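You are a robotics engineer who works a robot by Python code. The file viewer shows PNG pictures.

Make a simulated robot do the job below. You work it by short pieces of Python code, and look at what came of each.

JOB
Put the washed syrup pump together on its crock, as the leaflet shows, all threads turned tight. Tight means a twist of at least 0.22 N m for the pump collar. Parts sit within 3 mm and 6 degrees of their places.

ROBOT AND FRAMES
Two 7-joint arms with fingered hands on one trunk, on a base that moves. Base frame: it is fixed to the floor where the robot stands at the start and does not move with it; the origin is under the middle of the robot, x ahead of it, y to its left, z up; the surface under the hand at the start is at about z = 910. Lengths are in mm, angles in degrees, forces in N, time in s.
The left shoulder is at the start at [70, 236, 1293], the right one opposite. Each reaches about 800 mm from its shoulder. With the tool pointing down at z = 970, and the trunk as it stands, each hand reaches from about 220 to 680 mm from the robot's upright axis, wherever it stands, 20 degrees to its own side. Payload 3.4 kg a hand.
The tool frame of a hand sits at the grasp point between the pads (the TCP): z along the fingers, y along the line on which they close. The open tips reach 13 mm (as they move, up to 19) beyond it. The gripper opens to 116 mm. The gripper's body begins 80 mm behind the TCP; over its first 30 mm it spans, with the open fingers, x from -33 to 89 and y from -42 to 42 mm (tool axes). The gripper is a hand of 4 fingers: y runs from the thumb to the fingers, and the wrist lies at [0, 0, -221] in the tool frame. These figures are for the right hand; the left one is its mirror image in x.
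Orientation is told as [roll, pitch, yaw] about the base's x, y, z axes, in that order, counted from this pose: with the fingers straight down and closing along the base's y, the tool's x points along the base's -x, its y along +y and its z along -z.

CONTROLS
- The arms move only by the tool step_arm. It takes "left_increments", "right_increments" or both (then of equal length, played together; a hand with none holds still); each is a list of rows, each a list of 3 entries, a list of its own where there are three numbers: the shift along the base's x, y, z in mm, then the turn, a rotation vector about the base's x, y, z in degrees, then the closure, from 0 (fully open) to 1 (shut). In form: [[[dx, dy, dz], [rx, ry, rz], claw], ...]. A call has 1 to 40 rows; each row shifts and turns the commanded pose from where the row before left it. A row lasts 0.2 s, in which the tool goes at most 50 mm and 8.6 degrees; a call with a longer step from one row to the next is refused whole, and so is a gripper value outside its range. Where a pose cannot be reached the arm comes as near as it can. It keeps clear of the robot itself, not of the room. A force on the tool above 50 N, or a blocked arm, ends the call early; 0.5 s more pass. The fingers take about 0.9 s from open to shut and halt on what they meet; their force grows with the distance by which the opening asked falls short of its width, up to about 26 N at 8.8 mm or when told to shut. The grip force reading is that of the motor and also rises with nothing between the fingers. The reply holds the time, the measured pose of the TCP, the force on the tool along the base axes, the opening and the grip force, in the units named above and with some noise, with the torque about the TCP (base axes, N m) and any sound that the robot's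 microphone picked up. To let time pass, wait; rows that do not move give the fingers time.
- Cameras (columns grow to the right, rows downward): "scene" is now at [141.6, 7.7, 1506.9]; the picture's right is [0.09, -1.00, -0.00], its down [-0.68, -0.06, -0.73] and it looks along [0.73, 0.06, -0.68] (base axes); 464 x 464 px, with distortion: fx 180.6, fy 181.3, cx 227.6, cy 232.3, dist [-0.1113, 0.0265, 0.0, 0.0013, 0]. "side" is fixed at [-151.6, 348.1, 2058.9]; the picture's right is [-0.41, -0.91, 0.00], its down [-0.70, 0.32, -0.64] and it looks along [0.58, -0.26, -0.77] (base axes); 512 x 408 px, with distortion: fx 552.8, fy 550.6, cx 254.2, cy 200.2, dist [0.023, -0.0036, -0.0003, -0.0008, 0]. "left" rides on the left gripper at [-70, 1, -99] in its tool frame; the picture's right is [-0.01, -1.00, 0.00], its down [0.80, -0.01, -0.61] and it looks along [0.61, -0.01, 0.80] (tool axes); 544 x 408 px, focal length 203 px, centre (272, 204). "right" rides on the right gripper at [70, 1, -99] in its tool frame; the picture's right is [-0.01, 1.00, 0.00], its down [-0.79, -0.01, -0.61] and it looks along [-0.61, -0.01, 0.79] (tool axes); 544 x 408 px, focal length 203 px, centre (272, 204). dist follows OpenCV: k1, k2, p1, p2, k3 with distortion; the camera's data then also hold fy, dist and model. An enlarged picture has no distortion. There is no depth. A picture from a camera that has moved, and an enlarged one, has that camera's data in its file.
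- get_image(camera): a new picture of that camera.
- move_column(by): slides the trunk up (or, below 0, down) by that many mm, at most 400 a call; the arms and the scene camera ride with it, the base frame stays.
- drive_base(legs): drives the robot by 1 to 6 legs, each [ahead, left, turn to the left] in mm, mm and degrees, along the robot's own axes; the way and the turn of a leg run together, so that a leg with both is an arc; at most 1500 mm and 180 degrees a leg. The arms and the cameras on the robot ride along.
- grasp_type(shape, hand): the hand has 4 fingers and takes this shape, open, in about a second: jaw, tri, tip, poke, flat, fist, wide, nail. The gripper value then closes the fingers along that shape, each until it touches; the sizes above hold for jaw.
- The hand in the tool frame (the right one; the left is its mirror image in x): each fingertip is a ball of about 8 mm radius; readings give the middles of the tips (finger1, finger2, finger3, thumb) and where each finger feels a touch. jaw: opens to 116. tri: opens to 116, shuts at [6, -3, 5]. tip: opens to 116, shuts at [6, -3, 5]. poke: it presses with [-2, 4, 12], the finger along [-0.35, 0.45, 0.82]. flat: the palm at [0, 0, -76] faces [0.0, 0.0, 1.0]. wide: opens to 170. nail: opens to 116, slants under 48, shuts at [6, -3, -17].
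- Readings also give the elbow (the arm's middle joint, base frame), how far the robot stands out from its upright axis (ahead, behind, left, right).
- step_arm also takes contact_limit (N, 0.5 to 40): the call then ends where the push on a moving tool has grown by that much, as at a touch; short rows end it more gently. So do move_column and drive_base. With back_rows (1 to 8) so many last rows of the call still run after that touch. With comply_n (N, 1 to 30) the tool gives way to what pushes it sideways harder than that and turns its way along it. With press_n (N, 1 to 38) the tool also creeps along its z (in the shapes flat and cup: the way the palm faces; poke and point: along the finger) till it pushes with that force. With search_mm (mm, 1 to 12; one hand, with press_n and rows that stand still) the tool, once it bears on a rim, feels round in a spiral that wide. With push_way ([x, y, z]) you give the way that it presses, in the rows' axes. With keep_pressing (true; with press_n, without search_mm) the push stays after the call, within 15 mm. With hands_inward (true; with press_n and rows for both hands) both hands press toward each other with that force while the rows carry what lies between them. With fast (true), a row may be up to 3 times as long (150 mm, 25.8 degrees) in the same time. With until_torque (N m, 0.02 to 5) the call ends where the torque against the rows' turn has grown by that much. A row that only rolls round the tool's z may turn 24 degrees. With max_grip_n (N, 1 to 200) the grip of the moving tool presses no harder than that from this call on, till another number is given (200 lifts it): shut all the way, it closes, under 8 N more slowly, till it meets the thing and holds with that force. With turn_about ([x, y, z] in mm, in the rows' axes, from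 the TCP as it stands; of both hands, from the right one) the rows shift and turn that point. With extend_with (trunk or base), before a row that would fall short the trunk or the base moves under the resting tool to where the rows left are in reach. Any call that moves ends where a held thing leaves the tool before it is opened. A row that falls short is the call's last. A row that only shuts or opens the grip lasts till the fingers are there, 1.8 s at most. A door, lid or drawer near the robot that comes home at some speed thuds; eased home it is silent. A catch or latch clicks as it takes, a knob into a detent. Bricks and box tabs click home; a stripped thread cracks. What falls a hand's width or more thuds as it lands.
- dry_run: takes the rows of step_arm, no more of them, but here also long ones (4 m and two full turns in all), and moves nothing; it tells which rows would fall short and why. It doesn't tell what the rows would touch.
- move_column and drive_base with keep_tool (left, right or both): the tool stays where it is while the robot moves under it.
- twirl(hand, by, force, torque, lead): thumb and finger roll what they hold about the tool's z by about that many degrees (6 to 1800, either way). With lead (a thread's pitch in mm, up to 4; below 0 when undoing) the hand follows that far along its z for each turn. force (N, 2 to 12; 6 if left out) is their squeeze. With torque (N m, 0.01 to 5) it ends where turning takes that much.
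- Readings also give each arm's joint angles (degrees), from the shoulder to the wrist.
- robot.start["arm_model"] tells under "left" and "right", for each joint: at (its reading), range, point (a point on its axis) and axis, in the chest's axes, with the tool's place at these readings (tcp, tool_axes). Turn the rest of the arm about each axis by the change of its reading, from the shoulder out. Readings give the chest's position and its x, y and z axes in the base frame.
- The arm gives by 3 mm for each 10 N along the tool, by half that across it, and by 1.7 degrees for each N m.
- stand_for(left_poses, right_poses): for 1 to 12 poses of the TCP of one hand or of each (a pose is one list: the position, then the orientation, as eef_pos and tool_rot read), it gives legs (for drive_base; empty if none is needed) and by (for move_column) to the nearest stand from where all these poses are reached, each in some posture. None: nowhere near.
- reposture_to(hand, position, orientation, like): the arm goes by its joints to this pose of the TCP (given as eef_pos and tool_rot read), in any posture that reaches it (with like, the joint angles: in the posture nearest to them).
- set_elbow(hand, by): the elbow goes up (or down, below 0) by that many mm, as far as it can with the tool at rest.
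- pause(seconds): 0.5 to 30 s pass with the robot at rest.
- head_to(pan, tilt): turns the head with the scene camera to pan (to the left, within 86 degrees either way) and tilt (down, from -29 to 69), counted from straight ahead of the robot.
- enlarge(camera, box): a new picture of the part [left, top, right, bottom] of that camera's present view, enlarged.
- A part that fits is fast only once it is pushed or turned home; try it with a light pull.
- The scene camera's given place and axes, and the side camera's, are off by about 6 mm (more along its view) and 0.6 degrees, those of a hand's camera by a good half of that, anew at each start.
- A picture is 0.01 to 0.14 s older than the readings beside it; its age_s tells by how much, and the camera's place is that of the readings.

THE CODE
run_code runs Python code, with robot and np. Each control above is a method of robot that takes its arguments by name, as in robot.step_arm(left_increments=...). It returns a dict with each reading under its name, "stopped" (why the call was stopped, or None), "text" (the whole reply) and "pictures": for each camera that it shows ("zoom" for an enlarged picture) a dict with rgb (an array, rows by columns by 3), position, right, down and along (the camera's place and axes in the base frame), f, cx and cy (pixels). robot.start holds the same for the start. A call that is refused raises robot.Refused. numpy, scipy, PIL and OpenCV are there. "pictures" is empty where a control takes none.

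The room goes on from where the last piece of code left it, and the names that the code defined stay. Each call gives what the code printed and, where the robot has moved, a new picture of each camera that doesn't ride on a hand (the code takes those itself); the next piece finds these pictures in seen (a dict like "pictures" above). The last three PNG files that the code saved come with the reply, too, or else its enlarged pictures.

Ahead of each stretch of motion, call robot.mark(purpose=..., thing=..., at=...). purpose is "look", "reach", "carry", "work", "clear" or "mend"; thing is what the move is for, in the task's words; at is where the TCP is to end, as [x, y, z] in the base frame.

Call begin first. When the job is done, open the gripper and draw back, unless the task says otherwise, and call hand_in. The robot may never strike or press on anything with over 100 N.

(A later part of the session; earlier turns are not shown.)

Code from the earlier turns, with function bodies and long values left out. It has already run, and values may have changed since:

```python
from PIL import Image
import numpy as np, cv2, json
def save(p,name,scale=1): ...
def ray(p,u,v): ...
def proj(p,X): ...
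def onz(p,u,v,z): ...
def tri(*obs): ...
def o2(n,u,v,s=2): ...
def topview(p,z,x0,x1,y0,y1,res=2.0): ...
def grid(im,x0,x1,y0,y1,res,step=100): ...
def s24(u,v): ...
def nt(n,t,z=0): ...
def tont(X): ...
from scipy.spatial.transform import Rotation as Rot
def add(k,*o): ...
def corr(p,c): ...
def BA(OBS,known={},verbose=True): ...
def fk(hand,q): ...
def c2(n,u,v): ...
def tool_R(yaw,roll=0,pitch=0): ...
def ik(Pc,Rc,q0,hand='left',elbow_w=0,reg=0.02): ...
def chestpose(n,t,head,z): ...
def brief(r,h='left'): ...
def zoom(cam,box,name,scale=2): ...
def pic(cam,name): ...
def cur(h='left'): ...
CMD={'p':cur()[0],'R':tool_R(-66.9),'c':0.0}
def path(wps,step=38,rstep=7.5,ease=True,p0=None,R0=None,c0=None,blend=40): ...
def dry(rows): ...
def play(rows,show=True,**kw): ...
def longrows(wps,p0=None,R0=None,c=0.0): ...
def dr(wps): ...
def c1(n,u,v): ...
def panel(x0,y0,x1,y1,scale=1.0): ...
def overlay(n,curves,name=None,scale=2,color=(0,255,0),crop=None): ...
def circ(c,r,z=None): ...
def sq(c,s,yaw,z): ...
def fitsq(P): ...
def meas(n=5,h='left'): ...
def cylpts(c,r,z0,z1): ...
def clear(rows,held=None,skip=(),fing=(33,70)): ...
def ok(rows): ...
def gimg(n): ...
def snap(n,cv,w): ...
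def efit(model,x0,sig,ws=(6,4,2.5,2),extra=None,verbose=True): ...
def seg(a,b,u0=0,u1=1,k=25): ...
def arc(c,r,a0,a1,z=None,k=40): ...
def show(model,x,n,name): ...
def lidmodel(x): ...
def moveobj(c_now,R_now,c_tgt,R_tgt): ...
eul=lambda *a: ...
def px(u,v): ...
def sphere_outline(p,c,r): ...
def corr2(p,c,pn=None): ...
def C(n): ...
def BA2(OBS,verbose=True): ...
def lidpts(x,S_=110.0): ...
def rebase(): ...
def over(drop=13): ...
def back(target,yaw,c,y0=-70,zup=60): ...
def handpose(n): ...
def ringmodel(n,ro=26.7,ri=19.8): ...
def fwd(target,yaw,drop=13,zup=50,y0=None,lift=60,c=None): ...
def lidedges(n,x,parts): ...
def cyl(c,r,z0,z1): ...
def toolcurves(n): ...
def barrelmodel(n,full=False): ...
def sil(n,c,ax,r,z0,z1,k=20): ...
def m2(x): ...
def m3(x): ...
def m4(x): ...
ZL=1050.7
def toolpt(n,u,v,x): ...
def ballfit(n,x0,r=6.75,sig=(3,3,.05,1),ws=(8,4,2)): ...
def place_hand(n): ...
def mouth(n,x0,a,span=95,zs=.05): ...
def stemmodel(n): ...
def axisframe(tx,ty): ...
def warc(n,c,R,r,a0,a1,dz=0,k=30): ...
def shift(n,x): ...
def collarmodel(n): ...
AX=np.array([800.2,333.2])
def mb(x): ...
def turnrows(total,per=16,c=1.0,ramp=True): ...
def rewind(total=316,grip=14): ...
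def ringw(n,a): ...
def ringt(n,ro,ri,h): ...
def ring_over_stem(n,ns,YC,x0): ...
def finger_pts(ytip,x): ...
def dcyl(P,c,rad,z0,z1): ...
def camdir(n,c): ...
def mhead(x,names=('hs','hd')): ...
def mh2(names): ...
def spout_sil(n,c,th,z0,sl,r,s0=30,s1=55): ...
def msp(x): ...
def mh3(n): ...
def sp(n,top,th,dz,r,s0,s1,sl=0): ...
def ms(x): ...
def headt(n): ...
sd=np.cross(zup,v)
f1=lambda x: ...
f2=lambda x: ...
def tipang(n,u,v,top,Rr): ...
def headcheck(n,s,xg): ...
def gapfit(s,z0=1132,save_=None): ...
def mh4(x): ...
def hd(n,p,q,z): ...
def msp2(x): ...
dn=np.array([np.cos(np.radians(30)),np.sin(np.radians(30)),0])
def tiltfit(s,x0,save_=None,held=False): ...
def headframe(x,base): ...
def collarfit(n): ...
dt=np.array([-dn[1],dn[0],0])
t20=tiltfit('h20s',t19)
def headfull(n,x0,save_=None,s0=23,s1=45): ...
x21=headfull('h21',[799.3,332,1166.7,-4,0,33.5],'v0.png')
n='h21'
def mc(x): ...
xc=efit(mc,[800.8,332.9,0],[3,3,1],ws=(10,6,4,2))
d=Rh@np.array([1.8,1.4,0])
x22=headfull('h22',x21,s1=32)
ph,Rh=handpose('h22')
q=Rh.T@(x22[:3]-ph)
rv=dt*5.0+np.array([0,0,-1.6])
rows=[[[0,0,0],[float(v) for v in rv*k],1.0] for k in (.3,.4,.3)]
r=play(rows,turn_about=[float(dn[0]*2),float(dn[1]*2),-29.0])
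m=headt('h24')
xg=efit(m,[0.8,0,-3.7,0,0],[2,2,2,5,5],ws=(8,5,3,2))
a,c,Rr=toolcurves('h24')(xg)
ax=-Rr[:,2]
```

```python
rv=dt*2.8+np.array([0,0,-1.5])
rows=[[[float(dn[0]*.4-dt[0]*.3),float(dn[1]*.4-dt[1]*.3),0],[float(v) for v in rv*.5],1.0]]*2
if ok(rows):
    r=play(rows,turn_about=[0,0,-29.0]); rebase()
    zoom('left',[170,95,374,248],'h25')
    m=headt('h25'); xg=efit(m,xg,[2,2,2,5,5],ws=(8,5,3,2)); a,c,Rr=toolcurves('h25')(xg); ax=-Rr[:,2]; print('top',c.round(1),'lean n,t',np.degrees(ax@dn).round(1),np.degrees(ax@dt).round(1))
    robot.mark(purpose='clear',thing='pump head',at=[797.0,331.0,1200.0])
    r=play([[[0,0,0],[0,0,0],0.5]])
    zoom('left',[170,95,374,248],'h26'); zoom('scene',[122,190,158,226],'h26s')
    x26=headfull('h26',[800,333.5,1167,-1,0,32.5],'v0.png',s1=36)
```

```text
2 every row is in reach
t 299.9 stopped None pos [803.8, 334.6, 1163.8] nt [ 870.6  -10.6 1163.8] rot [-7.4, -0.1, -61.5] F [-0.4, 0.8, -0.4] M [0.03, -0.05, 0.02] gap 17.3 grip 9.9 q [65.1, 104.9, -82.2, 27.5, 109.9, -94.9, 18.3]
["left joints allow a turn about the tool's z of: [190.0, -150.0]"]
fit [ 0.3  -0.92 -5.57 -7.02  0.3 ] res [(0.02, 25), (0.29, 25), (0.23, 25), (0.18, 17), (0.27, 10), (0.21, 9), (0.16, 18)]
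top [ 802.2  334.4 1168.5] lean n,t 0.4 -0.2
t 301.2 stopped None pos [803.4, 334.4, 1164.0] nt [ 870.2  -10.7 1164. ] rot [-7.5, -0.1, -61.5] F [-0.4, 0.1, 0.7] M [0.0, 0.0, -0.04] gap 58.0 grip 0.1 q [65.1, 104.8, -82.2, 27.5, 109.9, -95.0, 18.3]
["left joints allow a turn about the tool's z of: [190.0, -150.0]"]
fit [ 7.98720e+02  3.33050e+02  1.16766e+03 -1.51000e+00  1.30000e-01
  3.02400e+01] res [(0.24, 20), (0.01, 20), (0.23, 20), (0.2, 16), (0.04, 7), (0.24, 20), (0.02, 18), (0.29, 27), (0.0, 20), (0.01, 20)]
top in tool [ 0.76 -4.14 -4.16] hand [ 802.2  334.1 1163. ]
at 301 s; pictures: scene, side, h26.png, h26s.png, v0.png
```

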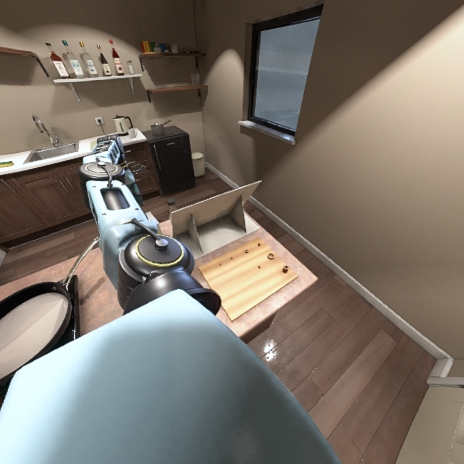

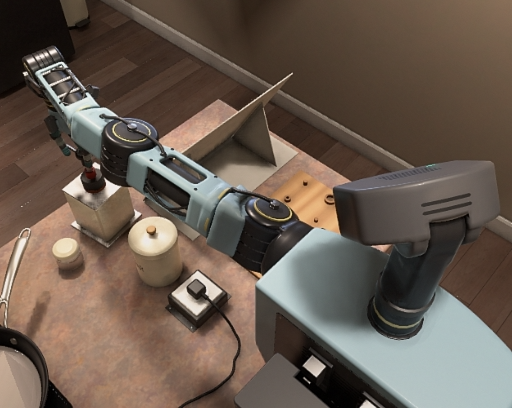

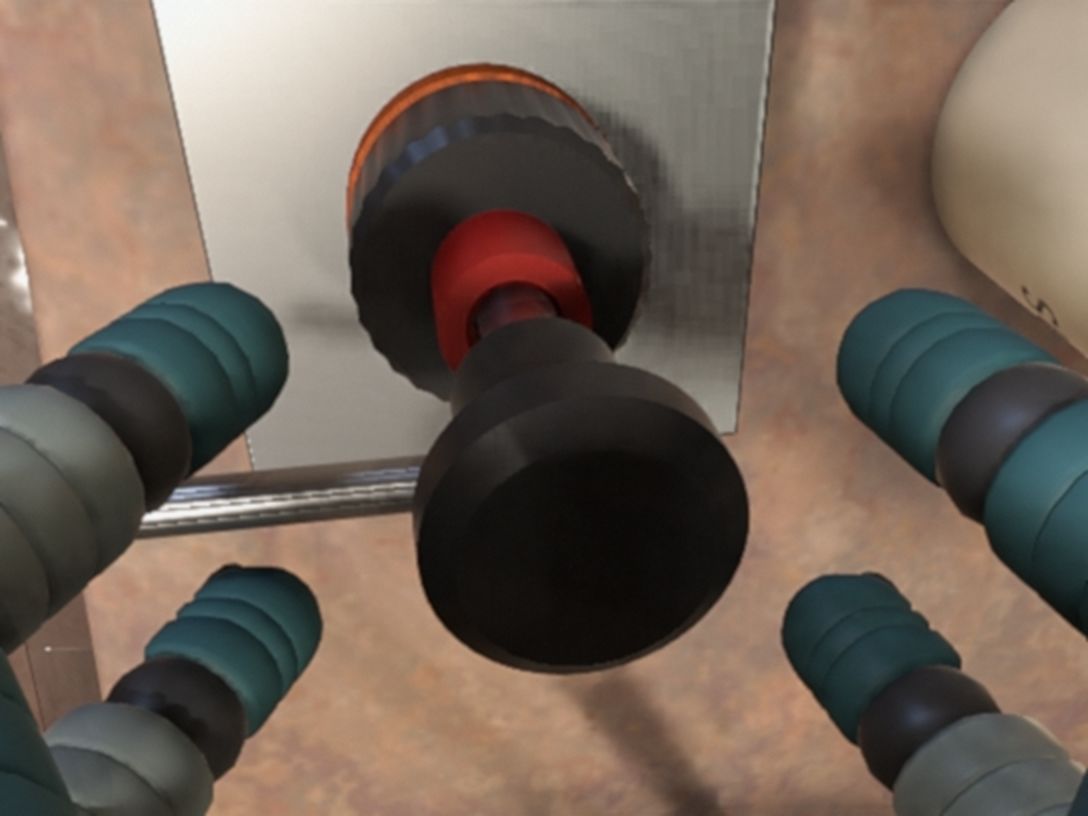

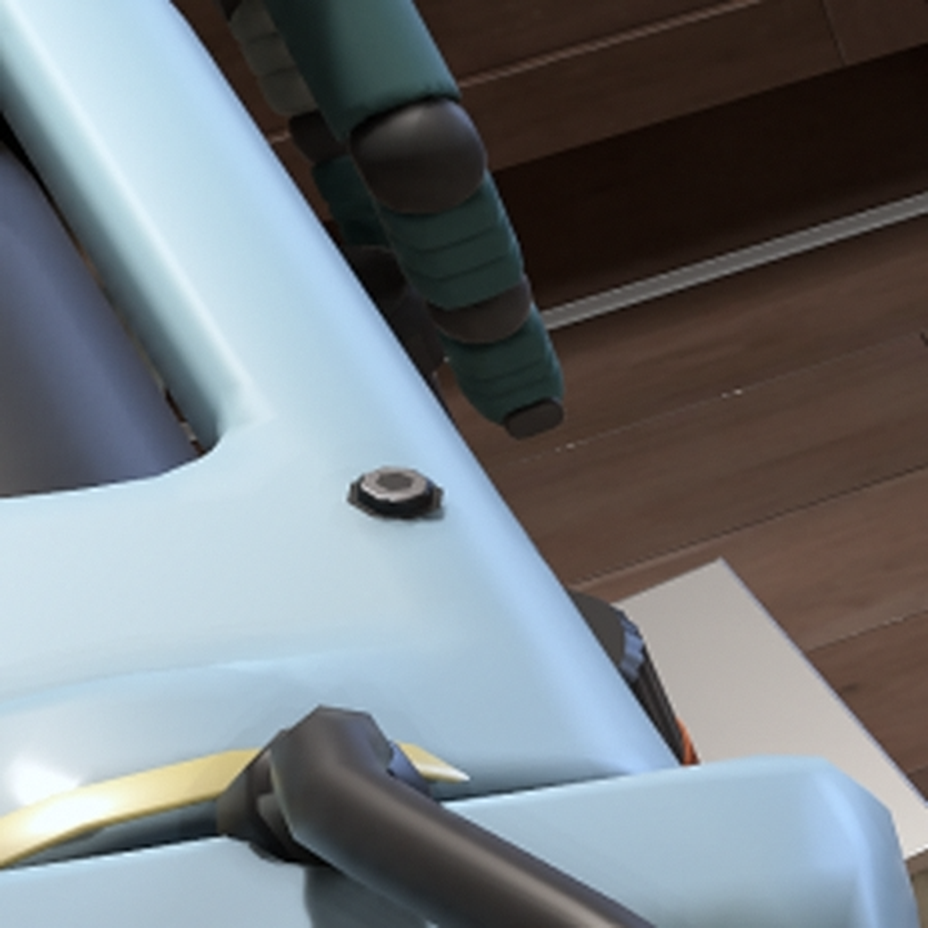

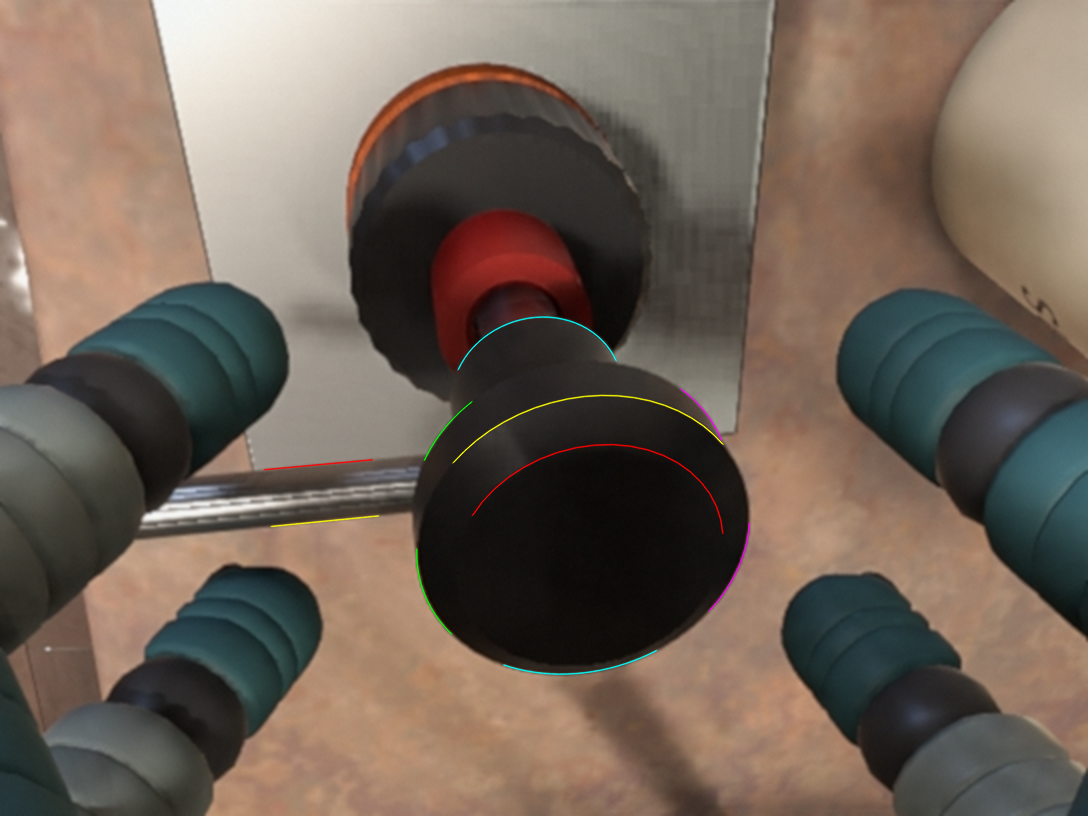

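```python
rebase(); p0=CMD['p'].copy(); RB=tool_R(-62)
end=nt(640,-110,1290)
robot.mark(purpose='clear',thing='syrup pump',at=[float(v) for v in end])
rows=path([(p0+[-1,-0.5,38],RB,0.45),(nt(820,-25,1245),RB,0.2),(end,RB,0.0)],blend=12,step=36)
P=p0+np.cumsum([r_[0] for r_ in rows],0); print(np.array([tont(p) for p in P]).round())
if ok(rows) and clear(rows,skip=('head','crock'))>25:
    r=play(rows); print(r['left_elbow'])
    zoom('side',[50,120,140,215],'f1'); zoom('scene',[118,188,164,234],'f2'); _=pic('left','f3')
```

```text
[[ 870.  -11. 1179.]
 [ 862.  -13. 1208.]
 [ 838.  -20. 1229.]
 [ 813.  -28. 1247.]
 [ 784.  -42. 1254.]
 [ 755.  -56. 1261.]
 [ 726.  -69. 1268.]
 [ 698.  -83. 1276.]
 [ 669.  -96. 1283.]
 [ 649. -106. 1288.]
 [ 640. -110. 1290.]]
11 every row is in reach
clearance {}
t 304.5 stopped None pos [628.9, 151.6, 1289.7] nt [ 637.6 -109.5 1289.7] rot [-0.3, 0.0, -62.0] F [0.1, -0.5, 0.0] M [0.02, 0.02, -0.03] gap 115.4 grip 0.0 q [62.5, 141.0, -55.8, 113.8, 116.0, -95.2, 75.3]
["left joints allow a turn about the tool's z of: [250.0, -100.0]"]
[403.1, 356.0, 1468.7]
at 305 s; pictures: scene, side, f1.png, f2.png, f3.png
```

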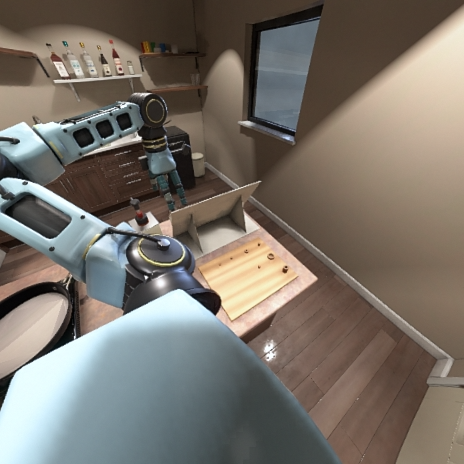

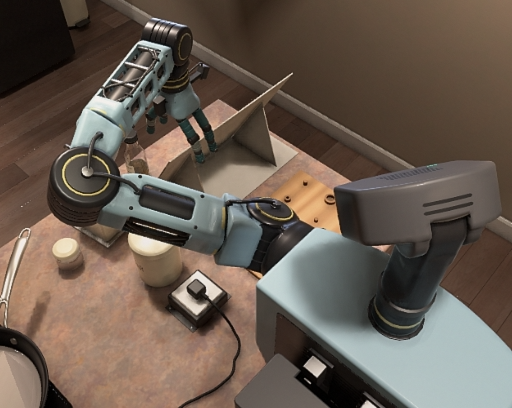

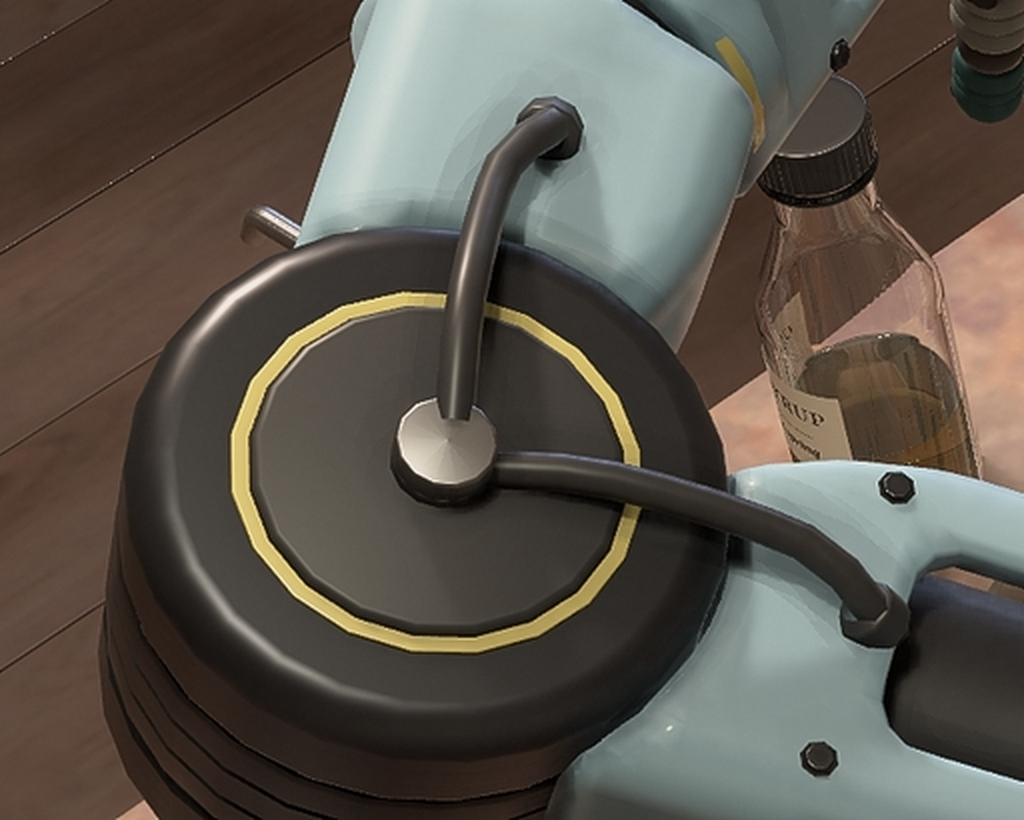

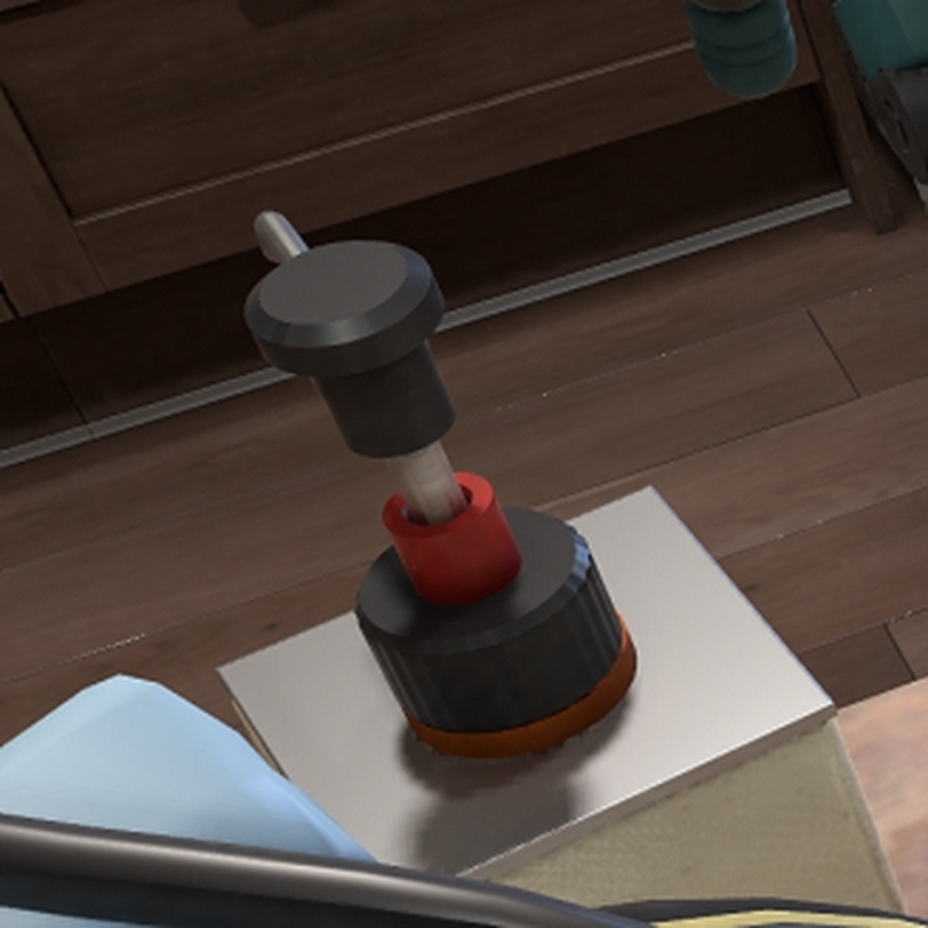

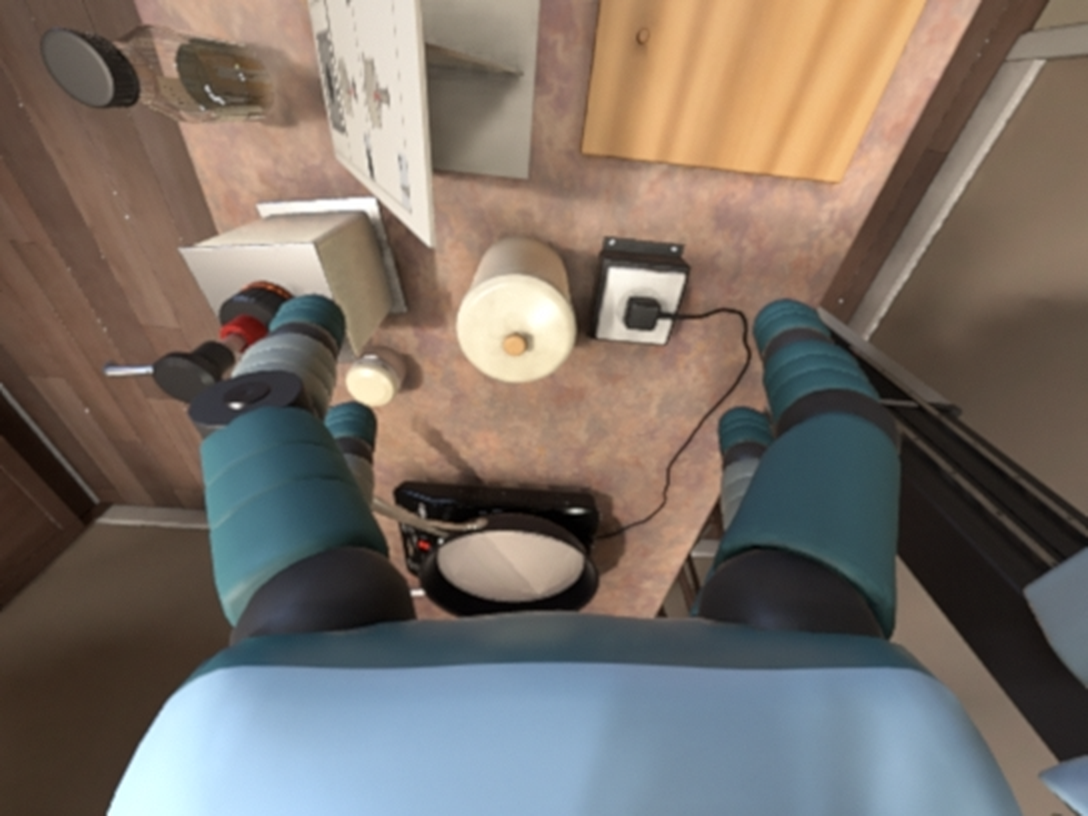

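```python
tf=tiltfit('f2',[0.4,1127.6,-1.5,0],'v0.png'); gapfit('f2',1127.5)
zoom('left',[40,95,220,230],'f4')
a=np.asarray(robot.start['pictures']['side']['rgb']).astype(np.uint8); b=np.asarray(robot.get_image(camera='side')['pictures']['side']['rgb']).astype(np.uint8)
Image.fromarray(np.concatenate([a,b],1)).resize((1843,734),Image.LANCZOS).save('v1.png')
s='f2'; ts=np.array([AX[0],AX[1],0])+sd*tf[0]; R,top=headframe(tf,ts)
for uv,sn in [((268,211),'f2')]:
    o,d=ray(*c2(sn,*uv)); best=min(((np.linalg.norm(np.cross(top+R@np.array([63*np.cos(np.radians(h)),63*np.sin(np.radians(h)),-17])-o,d/np.linalg.norm(d))),h) for h in np.arange(20,42,.25))); print('spout heading from the scene camera',best)
```

```text
fit [ 6.60000e-01  1.12771e+03 -1.85000e+00  9.00000e-02] res [(0.06, 30), (0.27, 17), (0.26, 18), (0.02, 20), (0.03, 20), (0.03, 20), (0.92, 19), (1.09, 19)]
fit [6.80000e-01 1.12753e+03 5.10000e-01 1.08477e+03 0.00000e+00] res [(0.22, 39), (0.13, 40), (0.01, 10), (0.07, 10)]
f2 stub bottom above collar top 42.8 -> z 1127.4
spout heading from the scene camera (np.float64(0.02969710188321154), np.float64(29.75))
at 305 s; pictures: v0.png, f4.png, v1.png
```

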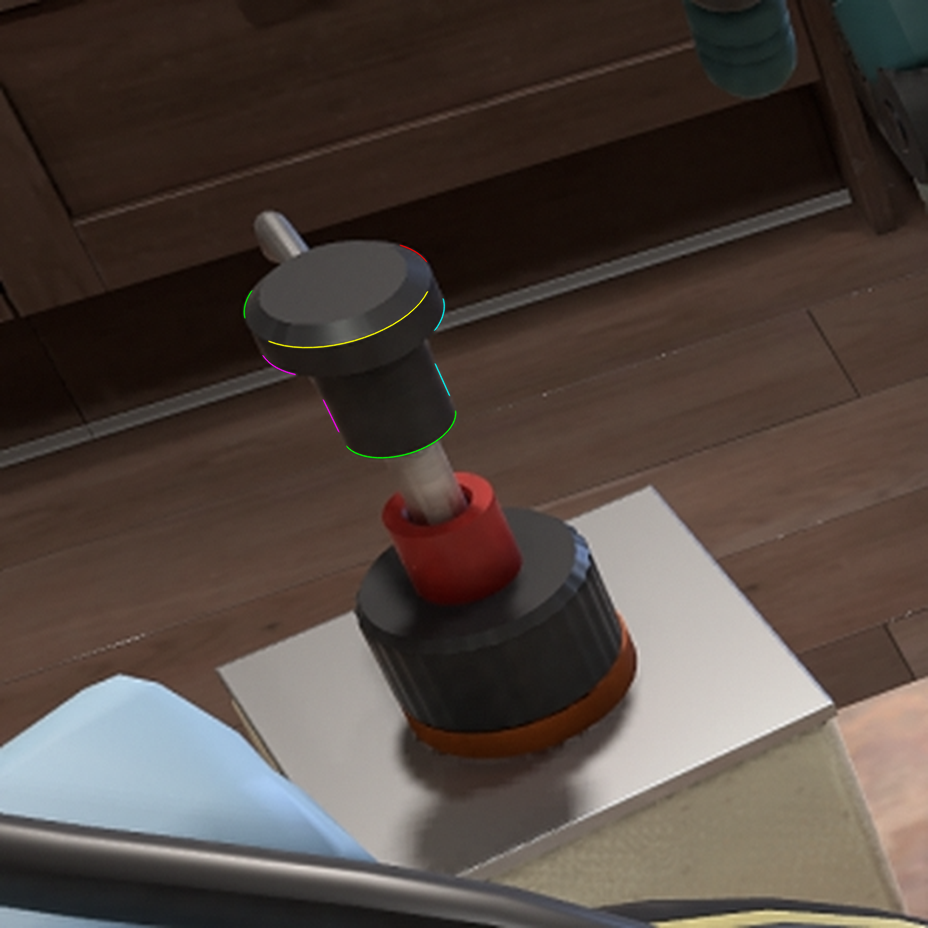

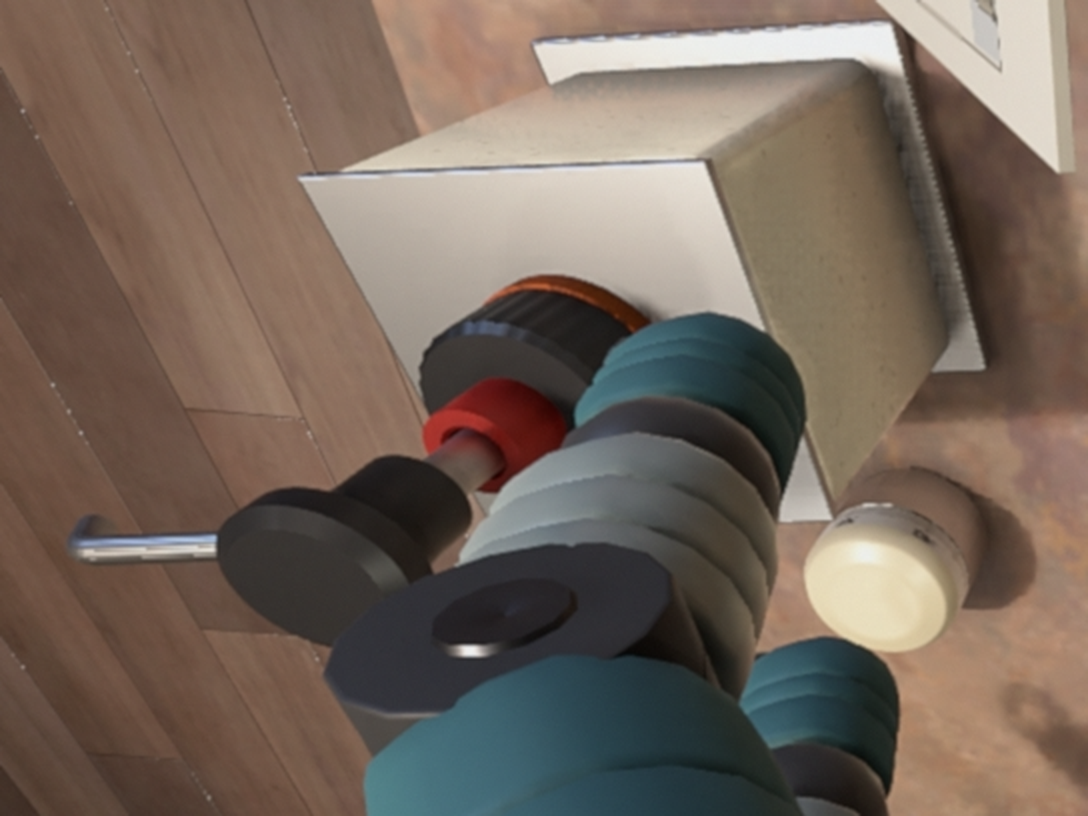

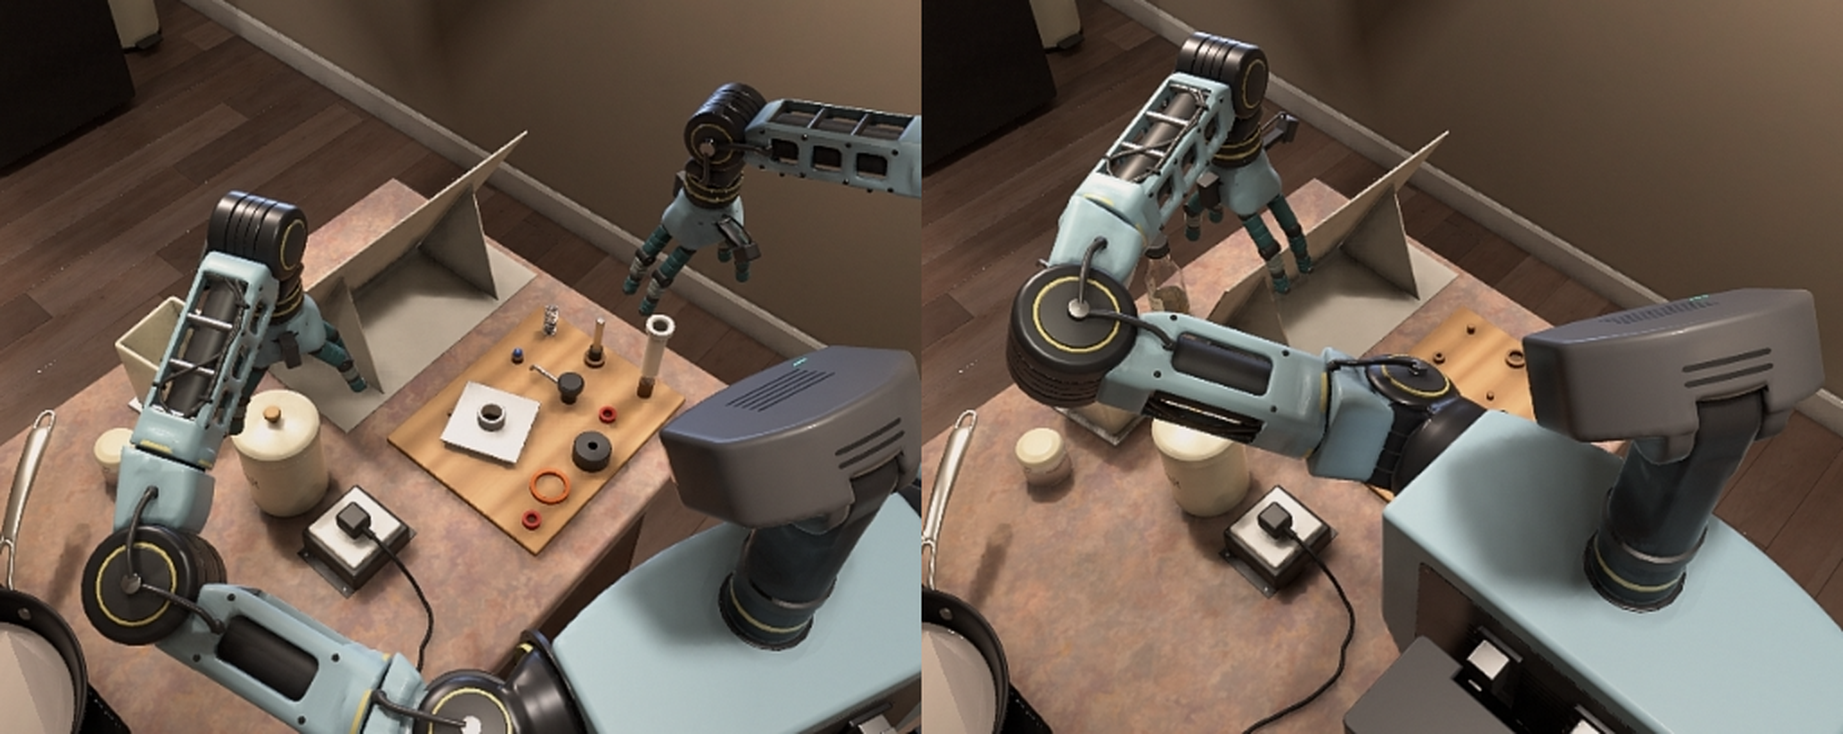

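Request:
hand_in()

```text
Handed in.
```

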